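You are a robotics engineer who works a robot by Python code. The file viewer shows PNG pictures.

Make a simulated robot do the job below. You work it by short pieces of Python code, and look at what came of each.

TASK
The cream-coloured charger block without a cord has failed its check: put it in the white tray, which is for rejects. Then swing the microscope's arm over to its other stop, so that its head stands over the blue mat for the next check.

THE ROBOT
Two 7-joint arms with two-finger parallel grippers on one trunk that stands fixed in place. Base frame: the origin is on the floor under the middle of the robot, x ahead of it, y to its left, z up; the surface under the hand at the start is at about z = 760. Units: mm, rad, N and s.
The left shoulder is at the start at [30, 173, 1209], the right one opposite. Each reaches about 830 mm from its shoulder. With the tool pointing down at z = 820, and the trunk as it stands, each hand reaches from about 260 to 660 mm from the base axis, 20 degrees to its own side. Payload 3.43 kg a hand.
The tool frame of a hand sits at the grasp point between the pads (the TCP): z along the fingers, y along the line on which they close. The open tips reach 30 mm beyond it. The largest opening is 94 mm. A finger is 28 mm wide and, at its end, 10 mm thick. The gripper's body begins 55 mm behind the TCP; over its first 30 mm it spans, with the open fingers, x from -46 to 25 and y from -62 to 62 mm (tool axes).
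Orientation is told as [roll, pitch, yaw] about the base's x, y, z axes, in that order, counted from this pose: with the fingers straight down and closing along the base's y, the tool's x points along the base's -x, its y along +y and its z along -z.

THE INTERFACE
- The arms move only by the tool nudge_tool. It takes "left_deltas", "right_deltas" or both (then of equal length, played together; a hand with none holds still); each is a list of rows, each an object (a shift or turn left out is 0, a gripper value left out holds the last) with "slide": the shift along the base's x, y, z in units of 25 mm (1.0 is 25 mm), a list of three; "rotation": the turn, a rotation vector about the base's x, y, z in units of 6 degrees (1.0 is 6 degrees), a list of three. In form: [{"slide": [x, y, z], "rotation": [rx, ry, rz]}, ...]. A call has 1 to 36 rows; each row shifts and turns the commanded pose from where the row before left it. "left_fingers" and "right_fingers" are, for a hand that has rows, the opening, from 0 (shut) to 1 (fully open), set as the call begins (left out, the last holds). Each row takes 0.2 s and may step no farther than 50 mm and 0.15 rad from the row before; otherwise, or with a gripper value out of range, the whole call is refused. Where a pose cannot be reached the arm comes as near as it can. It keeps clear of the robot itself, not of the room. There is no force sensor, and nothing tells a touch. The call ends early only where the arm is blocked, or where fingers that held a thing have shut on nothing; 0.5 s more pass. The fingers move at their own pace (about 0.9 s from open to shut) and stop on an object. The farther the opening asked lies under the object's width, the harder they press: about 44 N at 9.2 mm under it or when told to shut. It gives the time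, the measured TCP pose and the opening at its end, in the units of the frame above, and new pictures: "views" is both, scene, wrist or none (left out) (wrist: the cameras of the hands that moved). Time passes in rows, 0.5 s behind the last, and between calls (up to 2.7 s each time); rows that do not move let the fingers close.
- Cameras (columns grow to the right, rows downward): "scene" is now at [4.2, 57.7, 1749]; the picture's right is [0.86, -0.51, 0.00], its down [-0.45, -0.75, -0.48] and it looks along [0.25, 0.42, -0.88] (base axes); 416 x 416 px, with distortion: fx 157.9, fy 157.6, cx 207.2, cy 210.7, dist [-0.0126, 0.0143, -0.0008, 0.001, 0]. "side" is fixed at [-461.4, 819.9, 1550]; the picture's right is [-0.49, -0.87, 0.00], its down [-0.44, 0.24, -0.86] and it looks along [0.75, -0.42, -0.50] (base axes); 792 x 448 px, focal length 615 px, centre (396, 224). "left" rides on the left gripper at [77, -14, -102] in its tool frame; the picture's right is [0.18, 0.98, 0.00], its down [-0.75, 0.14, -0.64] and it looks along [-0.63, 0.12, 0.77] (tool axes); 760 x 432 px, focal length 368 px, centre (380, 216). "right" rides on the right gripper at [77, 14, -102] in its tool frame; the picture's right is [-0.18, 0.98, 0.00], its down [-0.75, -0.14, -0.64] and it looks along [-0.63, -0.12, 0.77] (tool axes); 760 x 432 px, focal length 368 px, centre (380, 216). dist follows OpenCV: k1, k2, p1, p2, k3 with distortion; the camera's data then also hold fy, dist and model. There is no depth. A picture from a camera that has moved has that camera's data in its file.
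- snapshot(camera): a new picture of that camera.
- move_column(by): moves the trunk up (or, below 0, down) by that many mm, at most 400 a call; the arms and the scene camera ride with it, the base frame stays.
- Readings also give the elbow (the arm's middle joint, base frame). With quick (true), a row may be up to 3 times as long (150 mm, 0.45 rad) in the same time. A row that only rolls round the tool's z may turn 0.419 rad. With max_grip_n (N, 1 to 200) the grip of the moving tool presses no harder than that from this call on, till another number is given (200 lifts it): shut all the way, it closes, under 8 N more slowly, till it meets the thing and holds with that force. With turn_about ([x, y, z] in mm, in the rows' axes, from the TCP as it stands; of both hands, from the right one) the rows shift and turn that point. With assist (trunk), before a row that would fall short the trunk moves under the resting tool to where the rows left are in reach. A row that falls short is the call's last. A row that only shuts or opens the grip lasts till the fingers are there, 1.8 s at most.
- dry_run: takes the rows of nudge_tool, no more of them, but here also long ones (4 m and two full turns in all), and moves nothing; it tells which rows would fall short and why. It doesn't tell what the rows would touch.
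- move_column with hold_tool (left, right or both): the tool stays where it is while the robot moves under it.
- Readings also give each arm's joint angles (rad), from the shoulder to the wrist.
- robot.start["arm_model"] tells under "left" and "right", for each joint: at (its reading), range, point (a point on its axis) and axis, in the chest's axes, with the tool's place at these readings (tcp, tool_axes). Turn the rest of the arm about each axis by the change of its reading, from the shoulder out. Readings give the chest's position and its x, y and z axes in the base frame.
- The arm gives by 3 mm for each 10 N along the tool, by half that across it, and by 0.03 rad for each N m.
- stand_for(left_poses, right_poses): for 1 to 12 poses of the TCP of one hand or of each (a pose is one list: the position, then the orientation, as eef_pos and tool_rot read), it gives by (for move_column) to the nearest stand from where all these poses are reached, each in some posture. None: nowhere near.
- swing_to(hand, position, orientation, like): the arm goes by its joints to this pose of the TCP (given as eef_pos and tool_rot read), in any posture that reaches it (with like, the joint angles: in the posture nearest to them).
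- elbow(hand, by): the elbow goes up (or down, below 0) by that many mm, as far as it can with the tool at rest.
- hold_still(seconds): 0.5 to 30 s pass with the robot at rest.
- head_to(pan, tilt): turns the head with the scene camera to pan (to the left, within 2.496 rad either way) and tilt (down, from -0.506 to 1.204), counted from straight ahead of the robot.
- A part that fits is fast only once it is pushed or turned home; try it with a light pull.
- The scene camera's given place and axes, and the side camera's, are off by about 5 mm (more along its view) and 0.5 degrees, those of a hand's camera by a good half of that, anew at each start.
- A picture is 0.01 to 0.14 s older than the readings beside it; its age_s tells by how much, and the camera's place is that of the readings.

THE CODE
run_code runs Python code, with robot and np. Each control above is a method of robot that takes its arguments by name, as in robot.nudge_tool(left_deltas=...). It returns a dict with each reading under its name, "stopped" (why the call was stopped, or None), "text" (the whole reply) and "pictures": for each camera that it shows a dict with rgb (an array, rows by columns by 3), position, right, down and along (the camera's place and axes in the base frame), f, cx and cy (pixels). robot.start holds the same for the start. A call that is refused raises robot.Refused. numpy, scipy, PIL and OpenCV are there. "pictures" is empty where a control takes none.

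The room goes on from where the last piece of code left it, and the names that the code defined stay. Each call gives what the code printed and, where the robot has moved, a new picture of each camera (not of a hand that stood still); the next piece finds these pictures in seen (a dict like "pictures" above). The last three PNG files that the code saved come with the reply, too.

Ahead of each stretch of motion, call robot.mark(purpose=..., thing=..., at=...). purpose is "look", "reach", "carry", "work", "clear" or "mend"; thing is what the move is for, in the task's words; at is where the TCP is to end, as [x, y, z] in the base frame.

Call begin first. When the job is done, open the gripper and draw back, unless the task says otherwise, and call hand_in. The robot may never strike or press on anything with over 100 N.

Request:
begin()

```text
The code runs in /workdir/runs/start0.
time_s: 0.0
left_eef_pos: [336.3, 491.3, 1178.1]
left_tool_rot: [-0.001, 0.0, 0.0]
left_gripper_width: 94.2
left_joint angles: [0.609, 0.173, -0.059, 1.646, -0.293, 1.119, -0.565]
left_elbow: [101.4, 330.2, 1484.6]
right_eef_pos: [429.4, 24.5, 1180.0]
right_tool_rot: [0.0, -0.001, 0.0]
right_gripper_width: 94.1
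right_joint angles: [-0.695, 0.6, -0.201, 1.623, -0.211, 1.115, 0.632]
right_elbow: [196.0, -137.2, 1485.8]
trunk travel left (down, up): [-326.0, 84.0]
chest position: [0.1, -0.6, 1209.2]
chest axes: [[1.0, 0.0, 0.0], [0.0, 1.0, 0.0], [0.0, 0.0, 1.0]]
head pan, tilt: [1.037, 1.066]
at 0 s; pictures: scene, right, left, side
```

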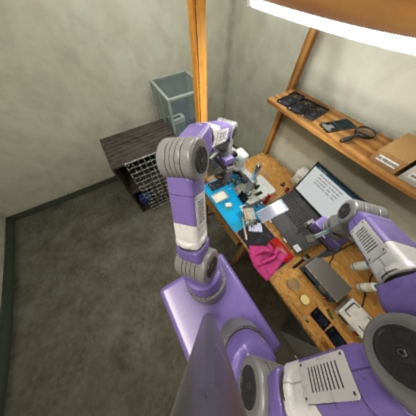

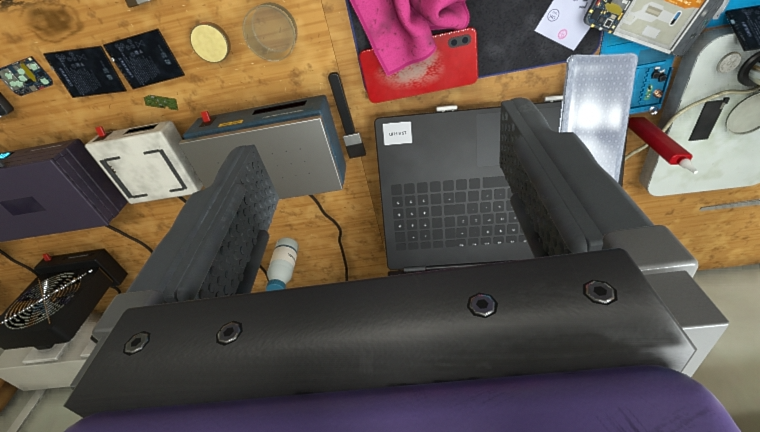

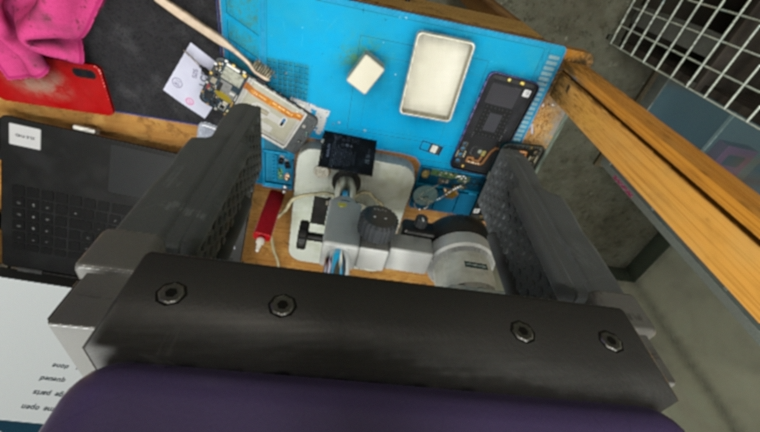

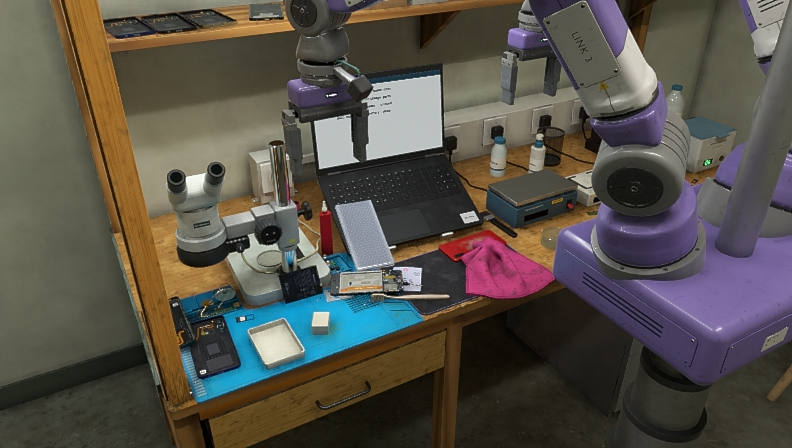

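```python
from PIL import Image
import cv2
S=robot.start
print(S.keys())
for k,p in S['pictures'].items():
    print(k,{a:(b if a!='rgb' else b.shape) for a,b in p.items()})
def crop(p,box,sc,name):
    im=Image.fromarray(np.asarray(p['rgb']).astype(np.uint8)).crop(box)
    im=im.resize((im.width*sc,im.height*sc),Image.BICUBIC); im.save(name)
P0=S['pictures']
crop(P0['side'],(140,120,400,400),4,'a.png')
crop(P0['left'],(260,0,580,300),4,'b.png')
crop(P0['scene'],(180,110,310,250),8,'c.png')
print(S['arm_model'])
```

```text
dict_keys(['stopped', 'text', 'time_s', 'left_eef_pos', 'left_tool_rot', 'left_gripper_width', 'left_joint angles', 'left_elbow', 'right_eef_pos', 'right_tool_rot', 'right_gripper_width', 'right_joint angles', 'right_elbow', 'trunk travel left (down, up)', 'chest position', 'chest axes', 'head pan, tilt', 'pictures', 'arm_model'])
scene {'position': array([   4.2,   57.7, 1749. ]), 'right': array([ 0.8605, -0.5095,  0.    ]), 'down': array([-0.4461, -0.7533, -0.4833]), 'along': array([ 0.2462,  0.4158, -0.8755]), 'f': 157.9, 'cx': 207.2, 'cy': 210.7, 'fy': 157.6, 'dist': array([-0.0126,  0.0143, -0.0008,  0.001 ,  0.    ]), 'model': 'radial', 'age_s': 0.034, 'rgb': (416, 416, 3)}
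right {'position': array([ 350.7,   39.6, 1283. ]), 'right': array([ 1.846e-01,  9.828e-01, -8.000e-04]), 'down': array([ 0.7543, -0.1412,  0.6412]), 'along': array([ 0.63  , -0.119 , -0.7674]), 'f': 367.7, 'cx': 380.0, 'cy': 216.0, 'age_s': 0.027, 'rgb': (432, 760, 3)}
left {'position': array([ 258.5,  475.8, 1280.6]), 'right': array([-0.1831,  0.9831, -0.0017]), 'down': array([0.7531, 0.1413, 0.6426]), 'along': array([ 0.6319,  0.1164, -0.7663]), 'f': 367.7, 'cx': 380.0, 'cy': 216.0, 'age_s': 0.016, 'rgb': (432, 760, 3)}
side {'position': array([-461.4,  819.9, 1550. ]), 'right': array([-0.4851, -0.8745,  0.    ]), 'down': array([-0.4413,  0.2448, -0.8633]), 'along': array([ 0.7549, -0.4188, -0.5047]), 'f': 615.4, 'cx': 396.0, 'cy': 224.0, 'age_s': 0.024, 'rgb': (448, 792, 3)}
{'left': {'at': [0.60912, 0.17331, -0.05969, 1.6455, -0.29252, 1.11858, -0.56514], 'range': [[-2.25147, 2.25147], [-1.46608, 2.05949], [-2.56563, 2.56563], [0.03491, 2.56563], [-2.86234, 2.86234], [-2.00713, 2.00713], [-3.00197, 3.00197]], 'point': [[30.0, 119.2, -148.5], [30.0, 173.4, 0.0], [43.7, 215.1, 86.2], [103.0, 330.5, 274.2], [182.4, 393.0, 263.2], [336.1, 490.5, 174.8], [336.1, 490.5, 104.8]], 'axis': [[0.0, 0.3429, 0.9394], [-0.5722, 0.7704, -0.2812], [-0.1414, -0.4304, -0.8915], [-0.6194, 0.741, -0.2595], [-0.7596, -0.4819, 0.4369], [-0.5357, 0.8444, -0.0001], [-0.0001, 0.0, 1.0]], 'slides': [False, False, False, False, False, False, False], 'tcp': [336.1, 490.5, -30.2], 'tool_axes': [[-1.0, -0.0002, -0.0001], [-0.0002, 1.0, 0.0], [0.0001, 0.0, -1.0]]}, 'right': {'at': [-0.69534, 0.60004, -0.20001, 1.62281, -0.21188, 1.11439, 0.63129], 'range': [[-2.25147, 2.25147], [-1.46608, 2.05949], [-2.56563, 2.56563], [0.03491, 2.56563], [-2.86234, 2.86234], [-2.00713, 2.00713], [-3.00197, 3.00197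]], 'point': [[30.0, -119.2, -148.5], [30.0, -173.4, 0.0], [71.9, -167.9, 87.0], [196.3, -136.2, 276.0], [282.1, -82.7, 265.1], [428.8, 24.4, 175.9], [428.8, 24.4, 105.9]], 'axis': [[0.0, 0.3429, -0.9394], [-0.6407, 0.7212, 0.2633], [0.4336, 0.0568, 0.8993], [-0.5021, 0.844, 0.1887], [0.7247, 0.5297, -0.4408], [-0.5901, 0.8073, -0.0001], [0.0, -0.0001, -1.0]], 'slides': [False, False, False, False, False, False, False], 'tcp': [428.8, 24.4, -29.1], 'tool_axes': [[-1.0, 0.0001, 0.0], [0.0001, 1.0, -0.0001], [0.0, -0.0001, -1.0]]}}
at 0 s; pictures: a.png, b.png, c.png
```

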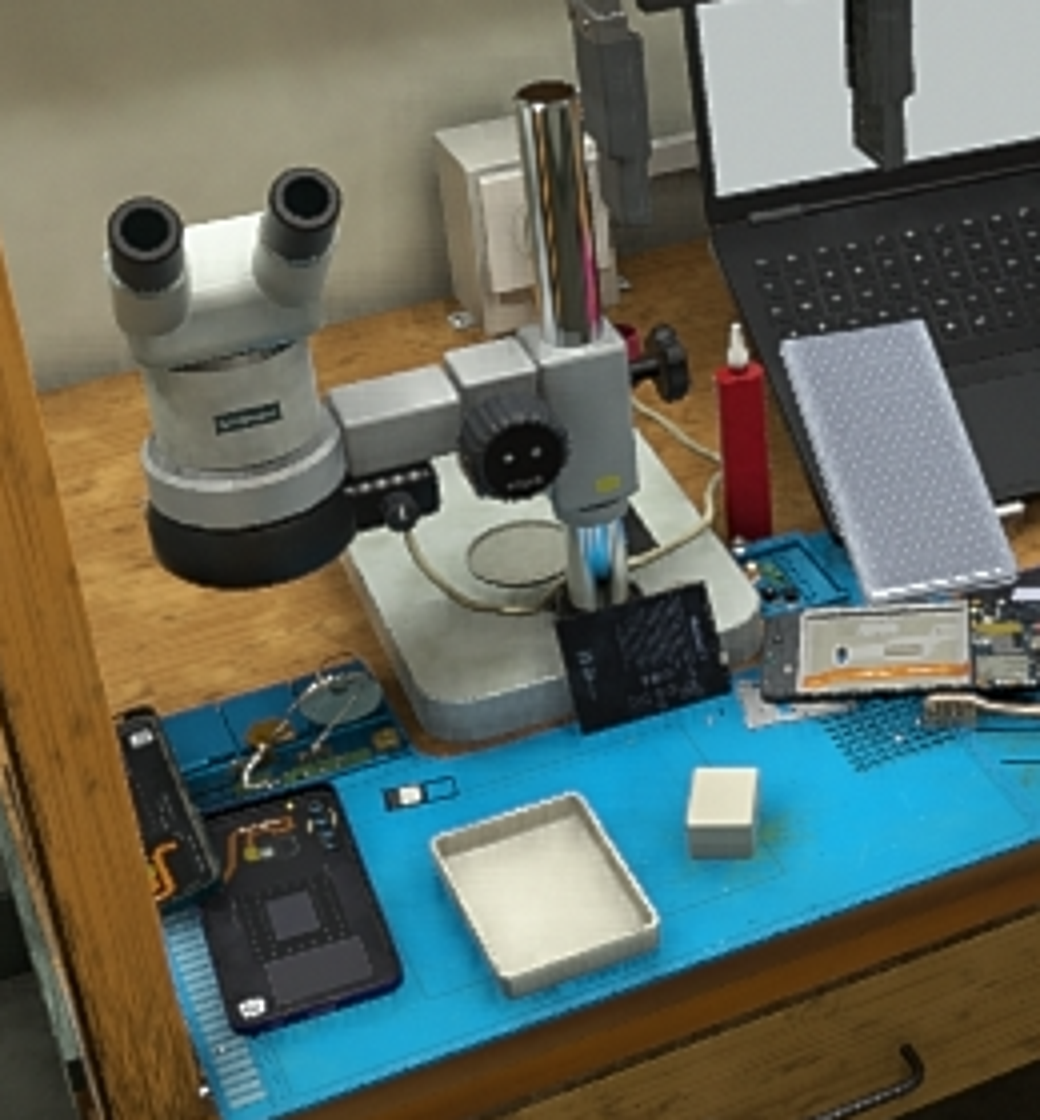

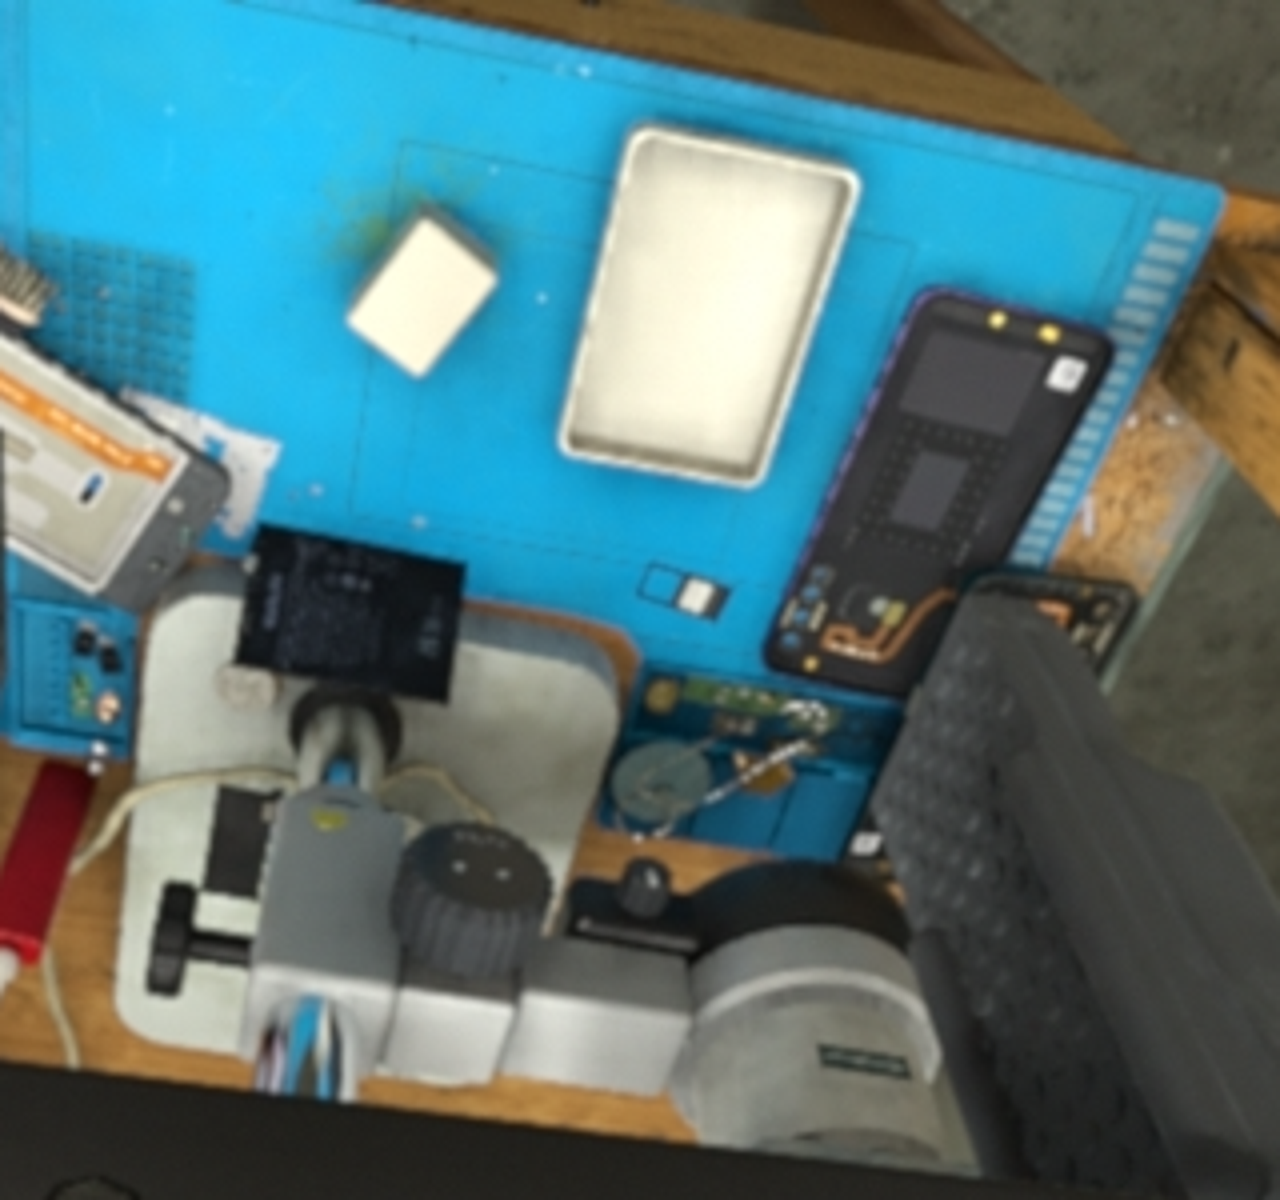

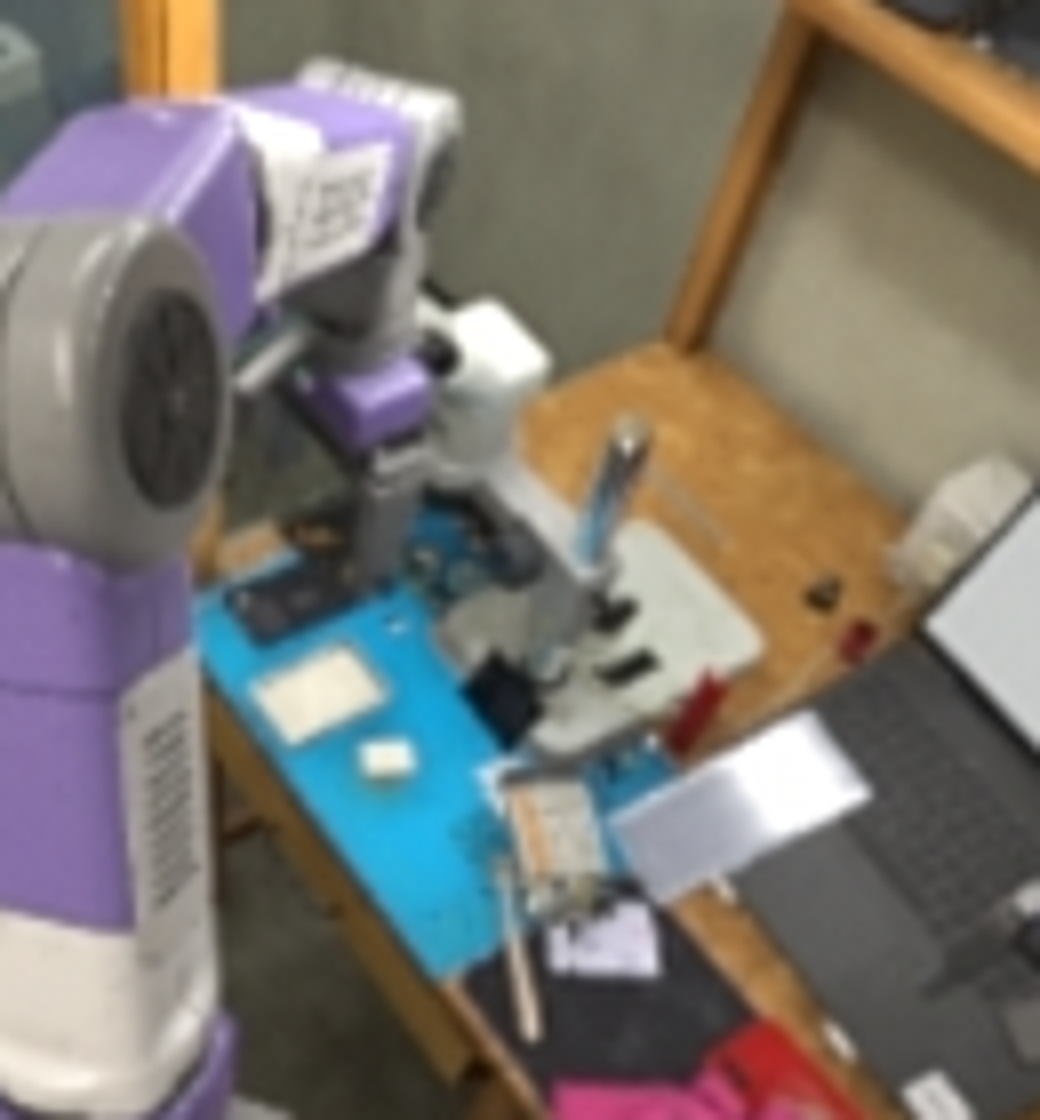

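```python
def ray(p,u,v):
    if 'dist' in p:
        K=np.array([[p['f'],0,p['cx']],[0,p['fy'],p['cy']],[0,0,1]])
        x,y=cv2.undistortPoints(np.array([[[u,v]]],float),K,np.array(p['dist']))[0,0]
    else:
        x=(u-p['cx'])/p['f']; y=(v-p['cy'])/p['f']
    d=np.array(p['along'])+x*np.array(p['right'])+y*np.array(p['down'])
    return np.array(p['position'],float),d/np.linalg.norm(d)
def onz(p,u,v,z):
    o,d=ray(p,u,v); return o+d*(z-o[2])/d[2]
def tri(*obs):
    A=np.zeros((3,3));b=np.zeros(3);rs=[]
    for p,u,v in obs:
        o,d=ray(p,u,v);M=np.eye(3)-np.outer(d,d);A+=M;b+=M@o;rs.append((o,M))
    X=np.linalg.solve(A,b)
    return X.round(1),[round(float(np.linalg.norm(M@(X-o))),1) for o,M in rs]
def proj(p,X):
    d=np.array(X,float)-p['position']; z=d@p['along']; x=d@p['right']/z; y=d@p['down']/z
    if 'dist' in p:
        k1,k2,p1,p2,k3=p['dist']; r2=x*x+y*y; s=1+k1*r2+k2*r2*r2+k3*r2**3
        x,y=x*s+2*p1*x*y+p2*(r2+2*x*x), y*s+p1*(r2+2*y*y)+2*p2*x*y
        return np.array([p['cx']+p['f']*x,p['cy']+p['fy']*y])
    return np.array([p['cx']+p['f']*x,p['cy']+p['f']*y])
np.set_printoptions(suppress=True,precision=3)
L=lambda a,b:(P0['left'],260+a/4-.5,b/4-.5)
Sd=lambda a,b:(P0['side'],140+a/4-.5,120+b/4-.5)
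Sc=lambda a,b:(P0['scene'],180+a/8-.5,110+b/8-.5)
print('block top')
for l,s in [((424,214),(753,826)),((498,277),(688,824)),((418,379),(695,768)),((346,320),(759,768))]:
    print(tri(L(*l),Sd(*s)))
print('tray')
for l,s in [((634,122),(661,922)),((862,172),(507,985)),((760,490),(428,840)),((558,452),(578,790))]:
    print(tri(L(*l),Sd(*s)))
print('sim',tri(L(697,596),Sd(410,795)))
print('phone label',tri(L(1066,374),Sd(252,1006)))
print('yellow',tri(L(328,820),Sd(608,484)))
print('head label',tri(L(864,1060),Sd(248,416)))
print('knob',tri(L(482,870),Sd(523,456)))
print('small knob',tri(L(648,875),Sd(400,514)))
print('post top',tri(Sc(630,432),Sd(546,92)))
print('arm top near corners', tri(L(690,1020),Sd(342,428)), tri(L(520,1003),Sd(458,400)),tri(L(400,985),Sd(538,372)),tri(L(515,1005),Sd(462,388)))
```

```text
block top
(array([403.7, 485.7, 786.3]), [3.3, 3.3])
(array([418.6, 512.8, 787.3]), [3.4, 3.4])
(array([457.9, 492.6, 786.1]), [3.8, 3.8])
(array([441.6, 465.6, 787.4]), [3.5, 3.5])
tray
(array([367. , 546.7, 780.6]), [4.3, 4.3])
(array([368.4, 621.8, 775.1]), [2.8, 2.8])
(array([480.2, 622.9, 776.2]), [3.3, 3.3])
(array([478.6, 546.7, 778.2]), [3.9, 3.9])
sim (array([535.3, 616.5, 761.7]), [3.9, 3.9])
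phone label (array([423.7, 722.6, 761.6]), [4.1, 4.1])
yellow (array([580.9, 483.3, 880.6]), [3.8, 3.8])
head label (array([572.1, 655.6, 972.7]), [4.0, 4.0])
knob (array([557.3, 532.9, 924.2]), [3.5, 3.5])
small knob (array([569.2, 592.9, 901.5]), [4.6, 4.6])
post top (array([ 600.2,  489.9, 1090.8]), [2.9, 2.9])
arm top near corners (array([594.6, 609.7, 941.9]), [3.8, 3.8]) (array([595.9, 552.1, 941.8]), [2.7, 2.7]) (array([586.9, 512. , 950.9]), [3.6, 3.6]) (array([590.5, 549.8, 949.9]), [3.9, 3.9])
at 0 s; pictures: none, as the robot has not moved
```

```python
crop(P0['side'],(155,130,325,290),7,'a.png')
crop(P0['left'],(285,160,515,300),6,'b.png')
crop(P0['side'],(440,90,760,260),4,'c.png')
print('wood post foot',onz(P0['left'],565,62,760),onz(P0['left'],552,95,760),onz(P0['side'],192,402,760),onz(P0['side'],170,408,760))
for uv in [(424,214),(498,277),(418,379),(346,320)]: print(onz(*L(*uv),787))
for uv in [(753,826),(688,824),(695,768),(759,768)]: print(onz(*Sd(*uv),787))
print('mat', onz(P0['left'],566,46,762),onz(P0['side'],197,403,762),onz(P0['side'],424,320,762),onz(P0['side'],345,252,762),onz(P0['side'],230,285,762))
```

```text
wood post foot [371.214 753.03  760.   ] [417.265 757.641 760.   ] [363.849 759.054 760.   ] [368.247 794.574 760.   ]
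[401.858 482.841 787.   ]
[416.814 509.799 787.   ]
[455.389 489.33  787.   ]
[439.915 462.556 787.   ]
[404.977 488.64  787.   ]
[421.443 515.275 787.   ]
[459.607 495.943 787.   ]
[444.27  468.295 787.   ]
mat [351.619 743.015 762.   ] [355.375 752.328 762.   ] [356.938 301.773 762.   ] [661.287 334.35  762.   ] [662.663 608.114 762.   ]
at 0 s; pictures: a.png, b.png, c.png
```

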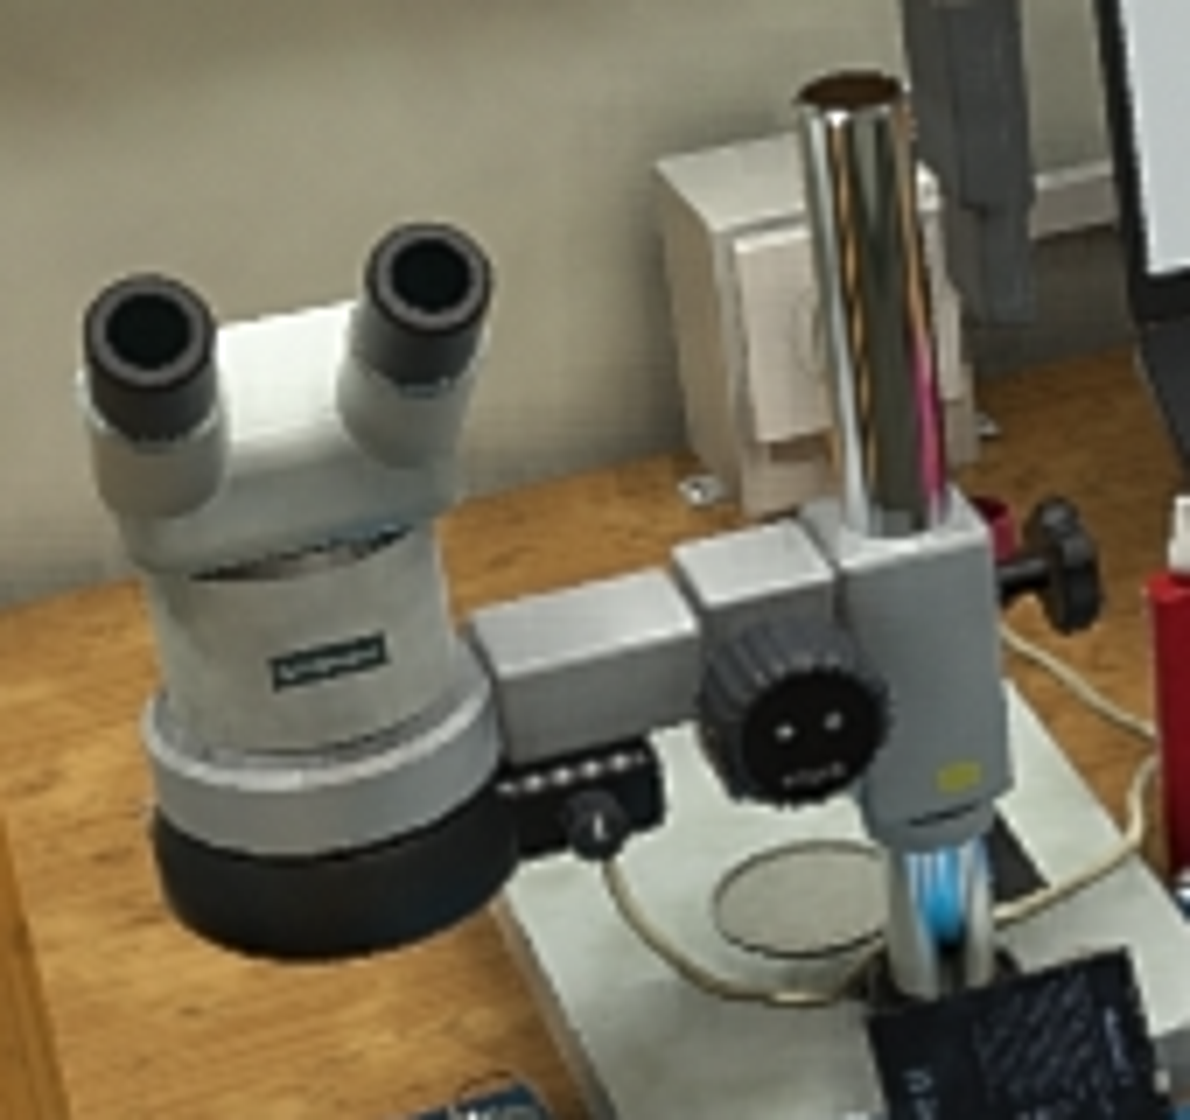

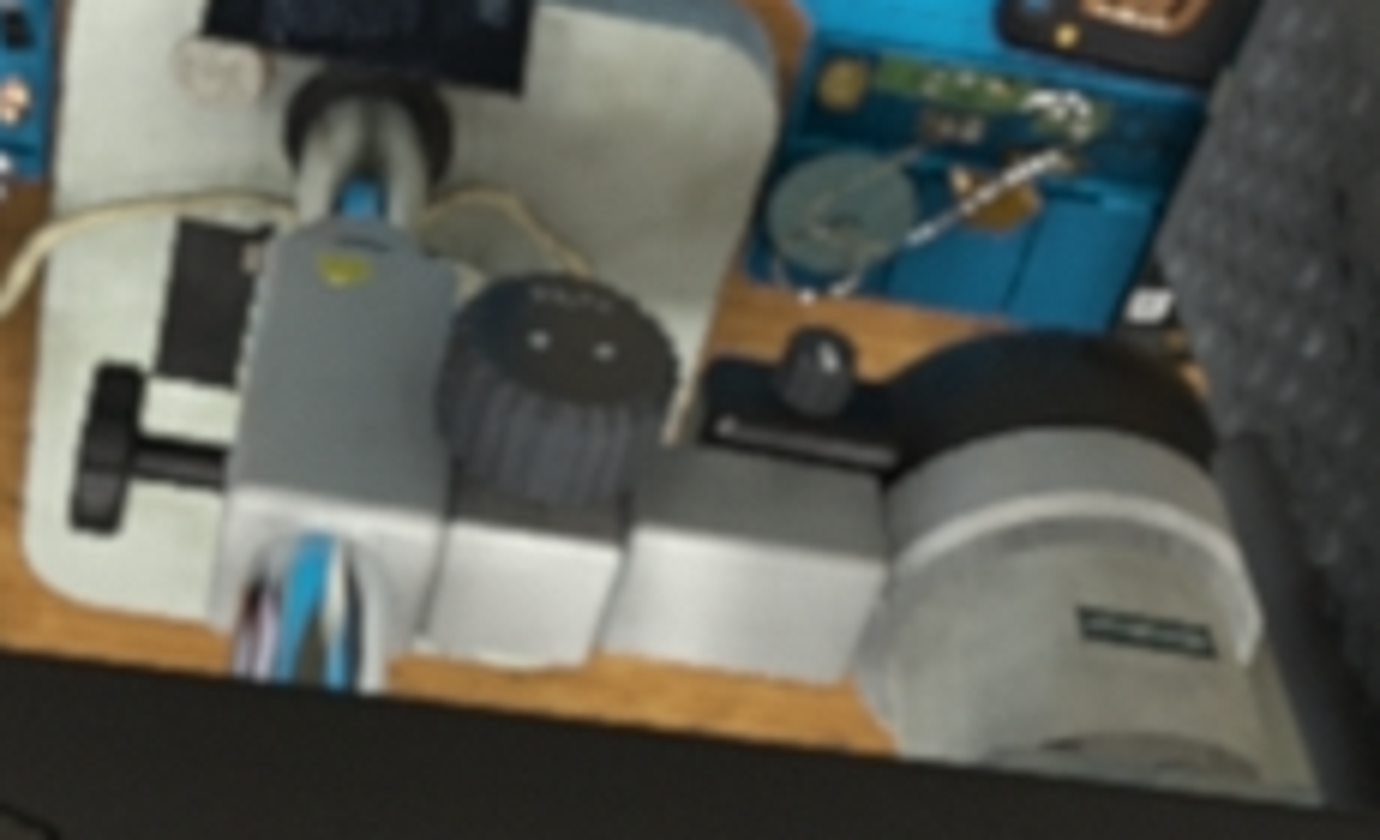

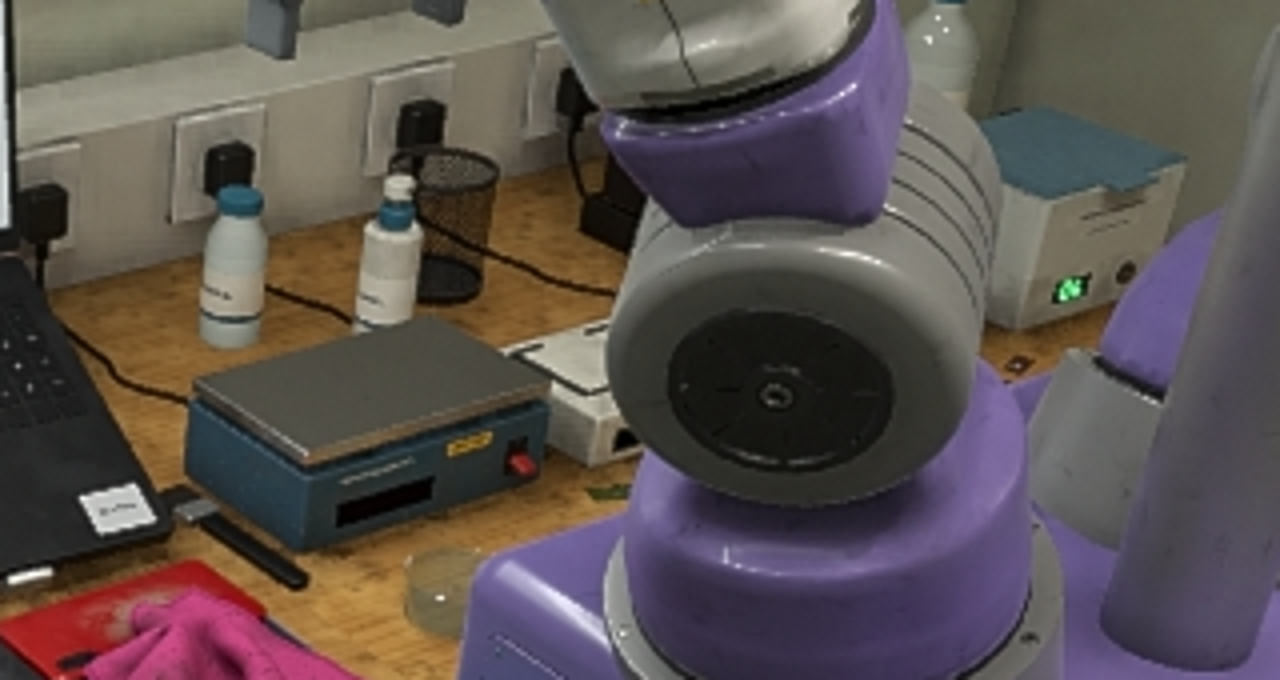

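```python
from scipy.spatial.transform import Rotation as Rot, Slerp
d2r=np.pi/180
poses=[[428,486,798,0,0,-28*d2r],[422,583,800,0,0,0]]
print(robot.stand_for(left_poses=poses)['text'])
C=np.array([600,488.])
for a in [0,30,60,90,110]:
    t=(86+a)*d2r
    poses.append([C[0]+170*np.cos(t),C[1]+170*np.sin(t),975,0,-85*d2r,(a-4)*d2r])
print(robot.stand_for(left_poses=poses)['text'])
def R_(rpy): return Rot.from_euler('xyz',rpy)
def rows_from(cur,plist):
    rows=[];p=np.array(cur[0],float);r=cur[1]
    for q,s in plist:
        rows.append({'slide':((np.array(q)-p)/25).tolist(),'rotation':((s*r.inv()).as_rotvec()/d2r/6).tolist()})
        p=np.array(q,float);r=s
    return rows
cur=(np.array(S['left_eef_pos']),R_(S['left_tool_rot']))
pl=[(p[:3],R_(p[3:])) for p in poses]
print(robot.dry_run(left_deltas=rows_from(cur,pl))['text'])
```

```text
by: -200.0
by: None
left hand would fall short: row 3, 7 (row 3: the arm is stretched; short by 54.0 mm and 0.297 rad; another posture of the arm reaches the last pose; with assist the robot looks for a place from which the rows are in reach)
at 0 s; pictures: scene, side
```

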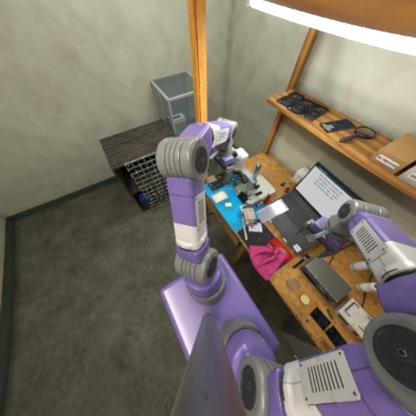

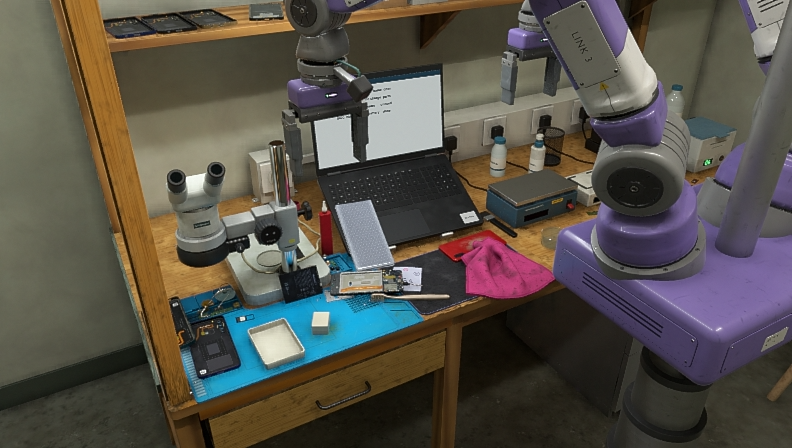

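```python
def swing_poses(yaw0,pitch,angs,z=975):
    out=[]
    for a in angs:
        t=(86+a)*d2r
        out.append([C[0]+170*np.cos(t),C[1]+170*np.sin(t),z,0,pitch*d2r,(a+yaw0)*d2r])
    return out
for yaw0 in [5,10,15,20,30]:
    for pitch in [-88,-70]:
        sp=swing_poses(yaw0,pitch,[0,30,60,80,90,100,110])
        a=robot.stand_for(left_poses=poses[:2]+sp)['text']
        b=robot.dry_run(left_deltas=rows_from(cur,[(p[:3],R_(p[3:])) for p in poses[:2]+sp]))['text']
        print(yaw0,pitch,a,b)
Sd7=lambda a,b:(P0['side'],155+a/7-.5,130+b/7-.5)
L6=lambda a,b:(P0['left'],285+a/6-.5,160+b/6-.5)
print('label',tri(L6(1080,622),Sd7(385,648)),tri(L6(1214,642),Sd7(272,675)))
print('knob dots',tri(L6(539,340),Sd7(834,719)),tri(L6(605,351),Sd7(785,731)))
print('bar',tri(L6(886,568),Sd7(497,675)),tri(L6(634,527),Sd7(700,627)),tri(L6(836,680),Sd7(468,614)),tri(L6(603,652),Sd7(664,567)))
print('bracket',tri(L6(232,490),Sd7(990,535)),tri(L6(443,517),Sd7(838,568)))
print('eyepiece (near)',tri(Sc(440,350),Sd7(425,335)))
```

```text
5 -88 by: None left hand would fall short: row 3, 8, 9 (row 3: the arm is stretched; short by 24.0 mm and 0.14 rad; another posture of the arm reaches the last pose; with assist the robot looks for a place from which the rows are in reach)
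5 -70 by: None left hand would fall short: row 3 (row 3: the arm is stretched; short by 8.0 mm and 0.035 rad; another posture of the arm reaches the last pose; with assist the robot looks for a place from which the rows are in reach)
10 -88 by: -200.0 left hand would fall short: row 3, 8, 9 (row 3: the arm is stretched; short by 6.0 mm and 0.035 rad; another posture of the arm reaches the last pose; with assist the robot looks for a place from which the rows are in reach)
10 -70 by: None every row is in reach
15 -88 by: -200.0 left hand would fall short: row 7, 8, 9 (row 7: joint 2, 6 at its end (1 is at the shoulder); short by 10.0 mm and 0.052 rad; another posture of the arm reaches the last pose; with assist the robot looks for a place from which the rows are in reach)
15 -70 by: -200.0 every row is in reach
20 -88 by: -200.0 left hand would fall short: row 7, 8, 9 (row 7: joint 2, 6 at its end (1 is at the shoulder); short by 17.0 mm and 0.105 rad; another posture of the arm reaches the last pose; with assist the robot looks for a place from which the rows are in reach)
20 -70 by: -200.0 every row is in reach
30 -88 by: -200.0 every row is in reach
30 -70 by: -200.0 every row is in reach
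label (array([572.1, 641.2, 972.2]), [3.4, 3.4]) (array([573.4, 670.8, 971.6]), [3.4, 3.4])
knob dots (array([556.8, 525.7, 925.2]), [3.8, 3.8]) (array([557.3, 539.9, 925.1]), [3.8, 3.8])
bar (array([591.9, 609. , 944.2]), [3.9, 3.9]) (array([588.1, 552. , 945.8]), [4.0, 4.0]) (array([628.9, 607.2, 944.7]), [3.7, 3.7]) (array([625. , 551.6, 947.7]), [2.8, 2.8])
bracket (array([581.7, 466.9, 956.5]), [3.9, 3.9]) (array([583.8, 511. , 955.6]), [4.9, 4.9])
eyepiece (near) (array([ 532.5,  628.5, 1083.3]), [2.4, 2.4])
at 0 s; pictures: scene, side
```

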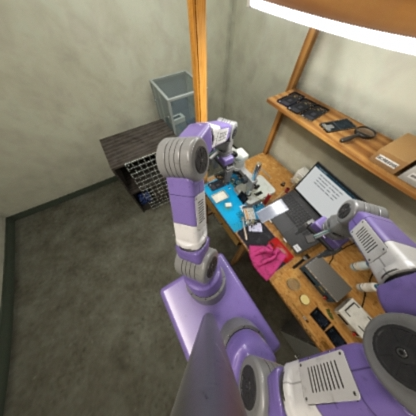

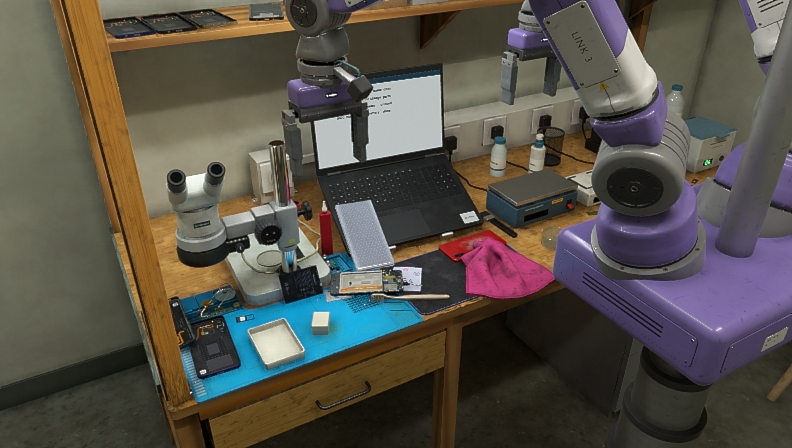

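```python
from scipy.optimize import least_squares
AM=S['arm_model']['left']
at=np.array(AM['at']);rng=np.array(AM['range']);pts=np.array(AM['point']);axs=np.array(AM['axis']);axs/=np.linalg.norm(axs,axis=1)[:,None]
R0=np.diag([-1.,1,-1])
def fk(q,cz):
    R=np.eye(3);t=np.array([0,0,cz],float);J=[]
    for i in range(7):
        J.append(R@pts[i]+t)
        Ri=Rot.from_rotvec(axs[i]*(q[i]-at[i])).as_matrix()
        t=t+R@(pts[i]-Ri@pts[i]);R=R@Ri
    return R@np.array(AM['tcp'])+t,R@R0,np.array(J)
def ik(p,r,q0,cz):
    Rt=r.as_matrix()@R0
    def f(q):
        a,R,_=fk(q,cz)
        return np.r_[(a-p),Rot.from_matrix(R@Rt.T).as_rotvec()*200,(q-q0)*2]
    s=least_squares(f,np.clip(q0,rng[:,0]+1e-3,rng[:,1]-1e-3),bounds=(rng[:,0],rng[:,1]))
    return s.x,np.linalg.norm(s.fun[:6])
def sim(pl,cur,q,cz,n=4,show=True):
    p0,r0=cur
    for p,r in pl:
        sl=Slerp([0,1],Rot.concatenate([r0,r]))
        for k in range(1,n+1):
            q,e=ik(p0+(np.array(p)-p0)*k/n,sl(k/n),q,cz)
        p0,r0=np.array(p,float),r
        J=fk(q,cz)[2]
        if show: print(p0.round(),q.round(2),round(e,1),'elb',J[3].round(),'wr',J[5].round())
    return q
for dz in [-100,-200]:
  for yaw0,pitch in [(12,-85),(15,-75)]:
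    print(dz,yaw0,pitch)
    sp=swing_poses(yaw0,pitch,[0,30,60,90,100,110])
    sim([(p[:3],R_(p[3:])) for p in poses[:2]+sp],(cur[0]+[0,0,dz],cur[1]),at.copy(),1209+dz)
print('plate corner',tri((P0['side'],560,232),(P0['scene'],218,251)))
```

```text
-100 12 -85
[428. 486. 798.] [ 0.69  0.88 -0.01  1.42 -0.43  0.66 -0.86] 0.0 elb [ 239.  396. 1218.] wr [ 428.  486. 1003.]
[422. 583. 800.] [ 0.8   1.01 -0.04  1.02 -0.27  0.87 -0.67] 0.0 elb [ 232.  420. 1169.] wr [ 422.  583. 1005.]
[612. 658. 975.] [ 1.27  1.49  1.56  0.84 -0.18  0.22 -1.65] 0.1 elb [ 158.  461. 1032.] wr [412. 615. 993.]
[525. 641. 975.] [ 1.54  1.56  1.57  1.56 -0.2  -0.76 -1.67] 0.0 elb [  75.  477. 1003.] wr [374. 504. 993.]
[459. 583. 975.] [ 1.45  1.69  1.57  1.81 -0.36 -1.6  -1.71] 0.0 elb [105. 455. 966.] wr [396. 389. 993.]
[430. 500. 975.] [ 1.09  2.06  1.89  1.64 -0.97 -2.01 -2.  ] 7.1 elb [193. 352. 893.] wr [472. 304. 991.]
[431. 470. 975.] [ 0.94  2.06  2.01  1.42 -1.09 -2.01 -1.98] 43.8 elb [229. 329. 905.] wr [515. 305. 991.]
[437. 441. 975.] [ 0.52  2.06  2.57  0.93 -1.47 -2.01 -1.85] 53.3 elb [299. 253. 947.] wr [591. 302. 996.]
-100 15 -75
[428. 486. 798.] [ 0.69  0.88 -0.01  1.42 -0.43  0.66 -0.86] 0.0 elb [ 239.  396. 1218.] wr [ 428.  486. 1003.]
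[422. 583. 800.] [ 0.8   1.01 -0.04  1.02 -0.27  0.87 -0.67] 0.0 elb [ 232.  420. 1169.] wr [ 422.  583. 1005.]
[612. 658. 975.] [ 1.24  1.27  1.19  0.91 -0.17  0.11 -1.28] 0.0 elb [ 162.  469. 1091.] wr [ 421.  606. 1028.]
[525. 641. 975.] [ 1.4   1.06  1.07  1.57  0.14 -0.82 -1.22] 0.0 elb [ 111.  485. 1147.] wr [ 385.  501. 1028.]
[459. 583. 975.] [ 1.28  1.09  1.09  1.79  0.38 -1.62 -1.13] 0.0 elb [ 144.  475. 1143.] wr [ 408.  392. 1028.]
[430. 500. 975.] [ 0.81  1.01  0.72  1.62  1.03 -2.01 -0.71] 0.0 elb [ 244.  405. 1183.] wr [ 482.  309. 1028.]
[431. 470. 975.] [ 0.6   1.    0.51  1.48  1.32 -2.01 -0.61] 0.0 elb [ 277.  364. 1196.] wr [ 515.  291. 1028.]
[437. 441. 975.] [ 0.42  1.05  0.31  1.3   1.59 -2.01 -0.57] 0.0 elb [ 305.  322. 1195.] wr [ 550.  279. 1028.]
-200 12 -85
[428. 486. 798.] [ 0.65  0.66  0.01  1.48 -0.4   0.83 -0.88] 0.0 elb [ 211.  381. 1181.] wr [ 428.  486. 1003.]
[422. 583. 800.] [ 0.75  0.8  -0.05  1.09 -0.25  1.01 -0.67] 0.0 elb [ 216.  407. 1134.] wr [ 422.  583. 1005.]
[612. 658. 975.] [ 1.29  1.21  1.36  0.95  0.02  0.16 -1.52] 0.0 elb [ 148.  476. 1013.] wr [412. 615. 993.]
[525. 641. 975.] [ 1.53  1.14  1.43  1.63  0.07 -0.81 -1.47] 0.0 elb [  76.  494. 1030.] wr [374. 504. 993.]
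[459. 583. 975.] [ 1.4   1.16  1.41  1.87  0.14 -1.7  -1.44] 0.0 elb [ 115.  486. 1027.] wr [396. 389. 993.]
[430. 500. 975.] [ 0.68  0.78  0.58  1.71  1.08 -2.01 -0.78] 0.0 elb [ 234.  377. 1157.] wr [473. 300. 993.]
[431. 470. 975.] [ 0.41  0.8   0.29  1.57  1.37 -2.01 -0.71] 0.0 elb [ 267.  329. 1166.] wr [507. 281. 993.]
[437. 441. 975.] [ 0.19  0.88  0.01  1.38  1.65 -2.01 -0.72] 0.0 elb [ 296.  282. 1160.] wr [545. 268. 993.]
-200 15 -75
[428. 486. 798.] [ 0.65  0.66  0.01  1.48 -0.4   0.83 -0.88] 0.0 elb [ 211.  381. 1181.] wr [ 428.  486. 1003.]
[422. 583. 800.] [ 0.75  0.8  -0.05  1.09 -0.25  1.01 -0.67] 0.0 elb [ 216.  407. 1134.] wr [ 422.  583. 1005.]
[612. 658. 975.] [ 1.19  0.99  0.98  0.95  0.08  0.14 -1.21] 0.0 elb [ 162.  463. 1074.] wr [ 421.  606. 1028.]
[525. 641. 975.] [ 1.29  0.71  0.89  1.6   0.39 -0.69 -1.1 ] 0.0 elb [ 118.  450. 1154.] wr [ 385.  501. 1028.]
[459. 583. 975.] [ 1.12  0.66  0.87  1.82  0.76 -1.42 -1.02] 0.0 elb [ 148.  428. 1172.] wr [ 408.  392. 1028.]
[430. 500. 975.] [ 0.79  0.79  0.78  1.66  1.14 -2.01 -0.85] 0.0 elb [ 222.  393. 1151.] wr [ 482.  309. 1028.]
[431. 470. 975.] [ 0.52  0.78  0.48  1.52  1.42 -2.01 -0.75] 0.0 elb [ 254.  348. 1165.] wr [ 515.  291. 1028.]
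[437. 441. 975.] [ 0.28  0.84  0.17  1.34  1.69 -2.01 -0.73] 0.0 elb [ 284.  301. 1165.] wr [ 550.  279. 1028.]
plate corner (array([ 138.8,  190.1, 1049.3]), [1.2, 1.2])
at 0 s; pictures: none, as the robot has not moved
```

```python
robot.mark(purpose="reach",thing="cream-coloured charger block",at=[428,486,798])
r=robot.move_column(by=-200)
print(r['text'])
P1={'left':robot.snapshot(camera='left')['pictures']['left']}
crop(P1['left'],(0,0,760,432),2,'a.png')
```

```text
time_s: 3.0
left_eef_pos: [336.0, 490.8, 979.5]
left_tool_rot: [-0.001, 0.0, 0.0]
left_gripper_width: 94.2
left_joint angles: [0.606, 0.173, -0.065, 1.644, -0.291, 1.121, -0.565]
left_elbow: [103.2, 327.2, 1281.0]
right_eef_pos: [429.6, 23.4, 980.1]
right_tool_rot: [0.0, -0.001, 0.0]
right_gripper_width: 94.1
right_joint angles: [-0.698, 0.599, -0.202, 1.621, -0.209, 1.117, 0.628]
right_elbow: [195.4, -136.5, 1285.4]
trunk travel left (down, up): [-126.0, 284.0]
chest position: [0.4, 0.7, 1007.2]
chest axes: [[1.0, 0.0, 0.0001], [0.0, 1.0, 0.0], [-0.0001, 0.0, 1.0]]
head pan, tilt: [1.037, 1.066]
at 3 s; pictures: scene, right, left, side, a.png
```

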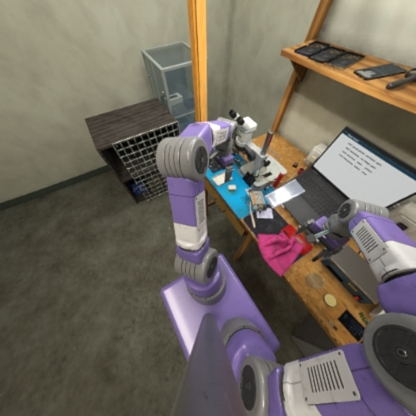

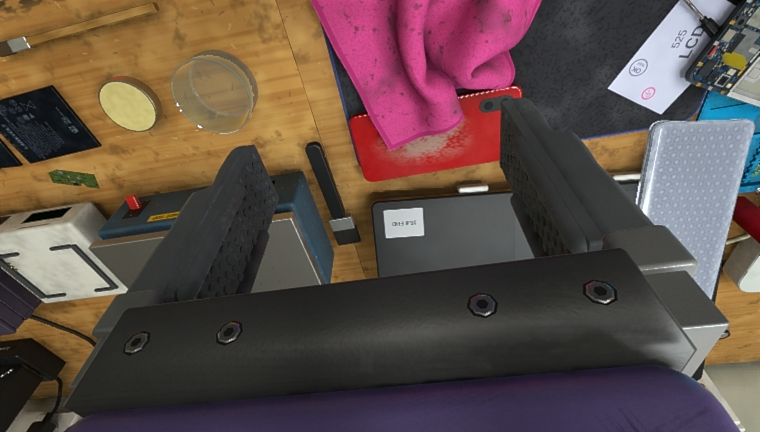

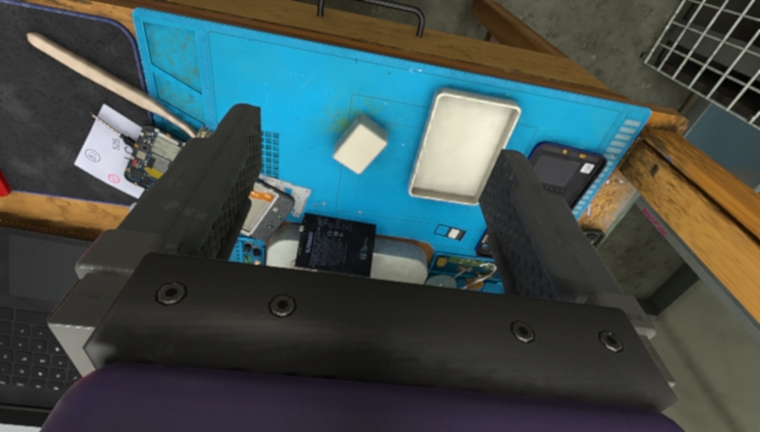

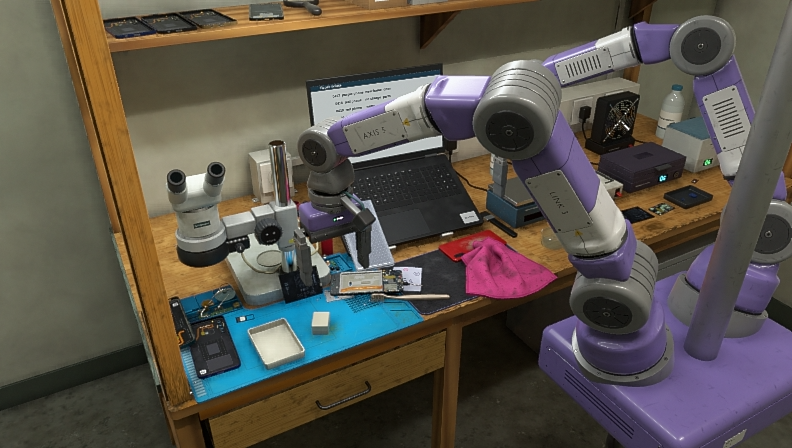

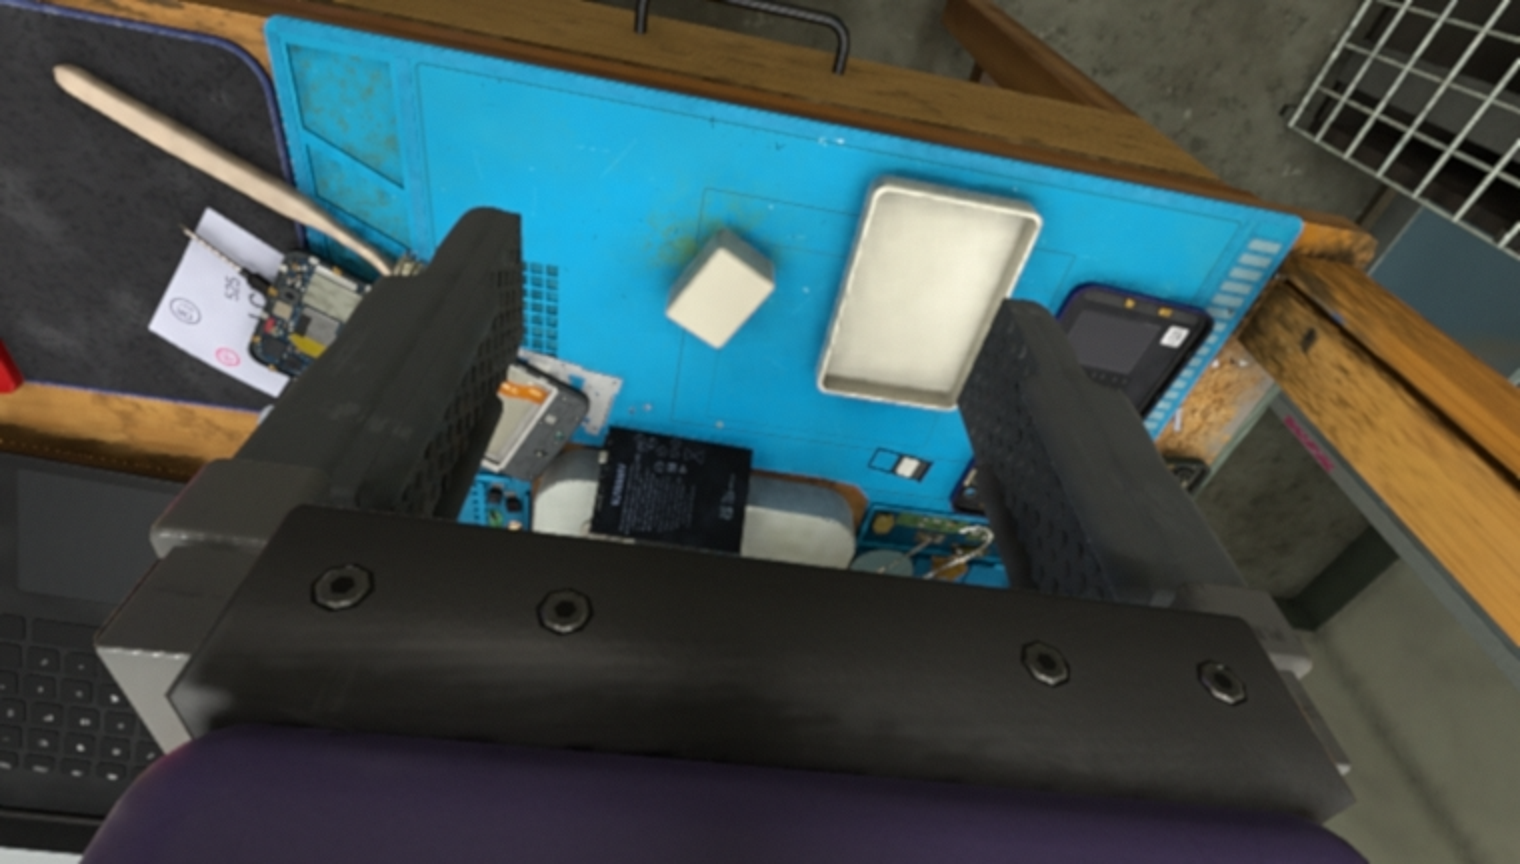

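```python
P1=dict(seen)
crop(P1['left'],(320,75,530,215),7,'a.png')
crop(P1['scene'],(205,100,295,200),11,'b.png')
print(P1['left']['position'],P1['left']['along'])
L2=lambda a,b:(P1['left'],a/2-.5,b/2-.5)
for uv,u0 in zip([(721,247),(774,286),(718,349),(666,313)],[(424,214),(498,277),(418,379),(346,320)]): print(onz(*L2(*uv),787),tri(L2(*uv),L(*u0)))
for uv,u0 in zip([(877,173),(1045,205),(816,388)],[(634,122),(862,172),(558,452)]): print(onz(*L2(*uv),778),tri(L2(*uv),L(*u0)))
print(tri(L2(907,465),L(697,596)),tri(L2(1174,336),L(1066,374)),tri(L2(806,289),L(542,297)))
```

```text
[ 260.2  475.5 1080.9] [ 0.632  0.118 -0.766]
[403.25  484.608 787.   ] (array([399.5, 483.5, 794.8]), [0.8, 0.8])
[417.465 510.696 787.   ] (array([415.5, 509.9, 790.8]), [0.4, 0.4])
[455.279 491.022 787.   ] (array([455.2, 490.2, 787.2]), [0.8, 0.8])
[440.181 464.666 787.   ] (array([439.7, 463.6, 787.8]), [1.1, 1.1])
[363.022 543.546 778.   ] (array([367.2, 545.4, 767. ]), [0.8, 0.8])
[363.094 617.908 778.   ] (array([367.3, 621.8, 768.3]), [1.1, 1.1])
[475.557 544.272 778.   ] (array([476.7, 544.1, 776.6]), [0.5, 0.5])
(array([532.4, 613.5, 761.5]), [0.3, 0.3]) (array([419.6, 716.9, 765.6]), [0.1, 0.1]) (array([426.5, 527.7, 768.1]), [0.6, 0.6])
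at 3 s; pictures: a.png, b.png
```

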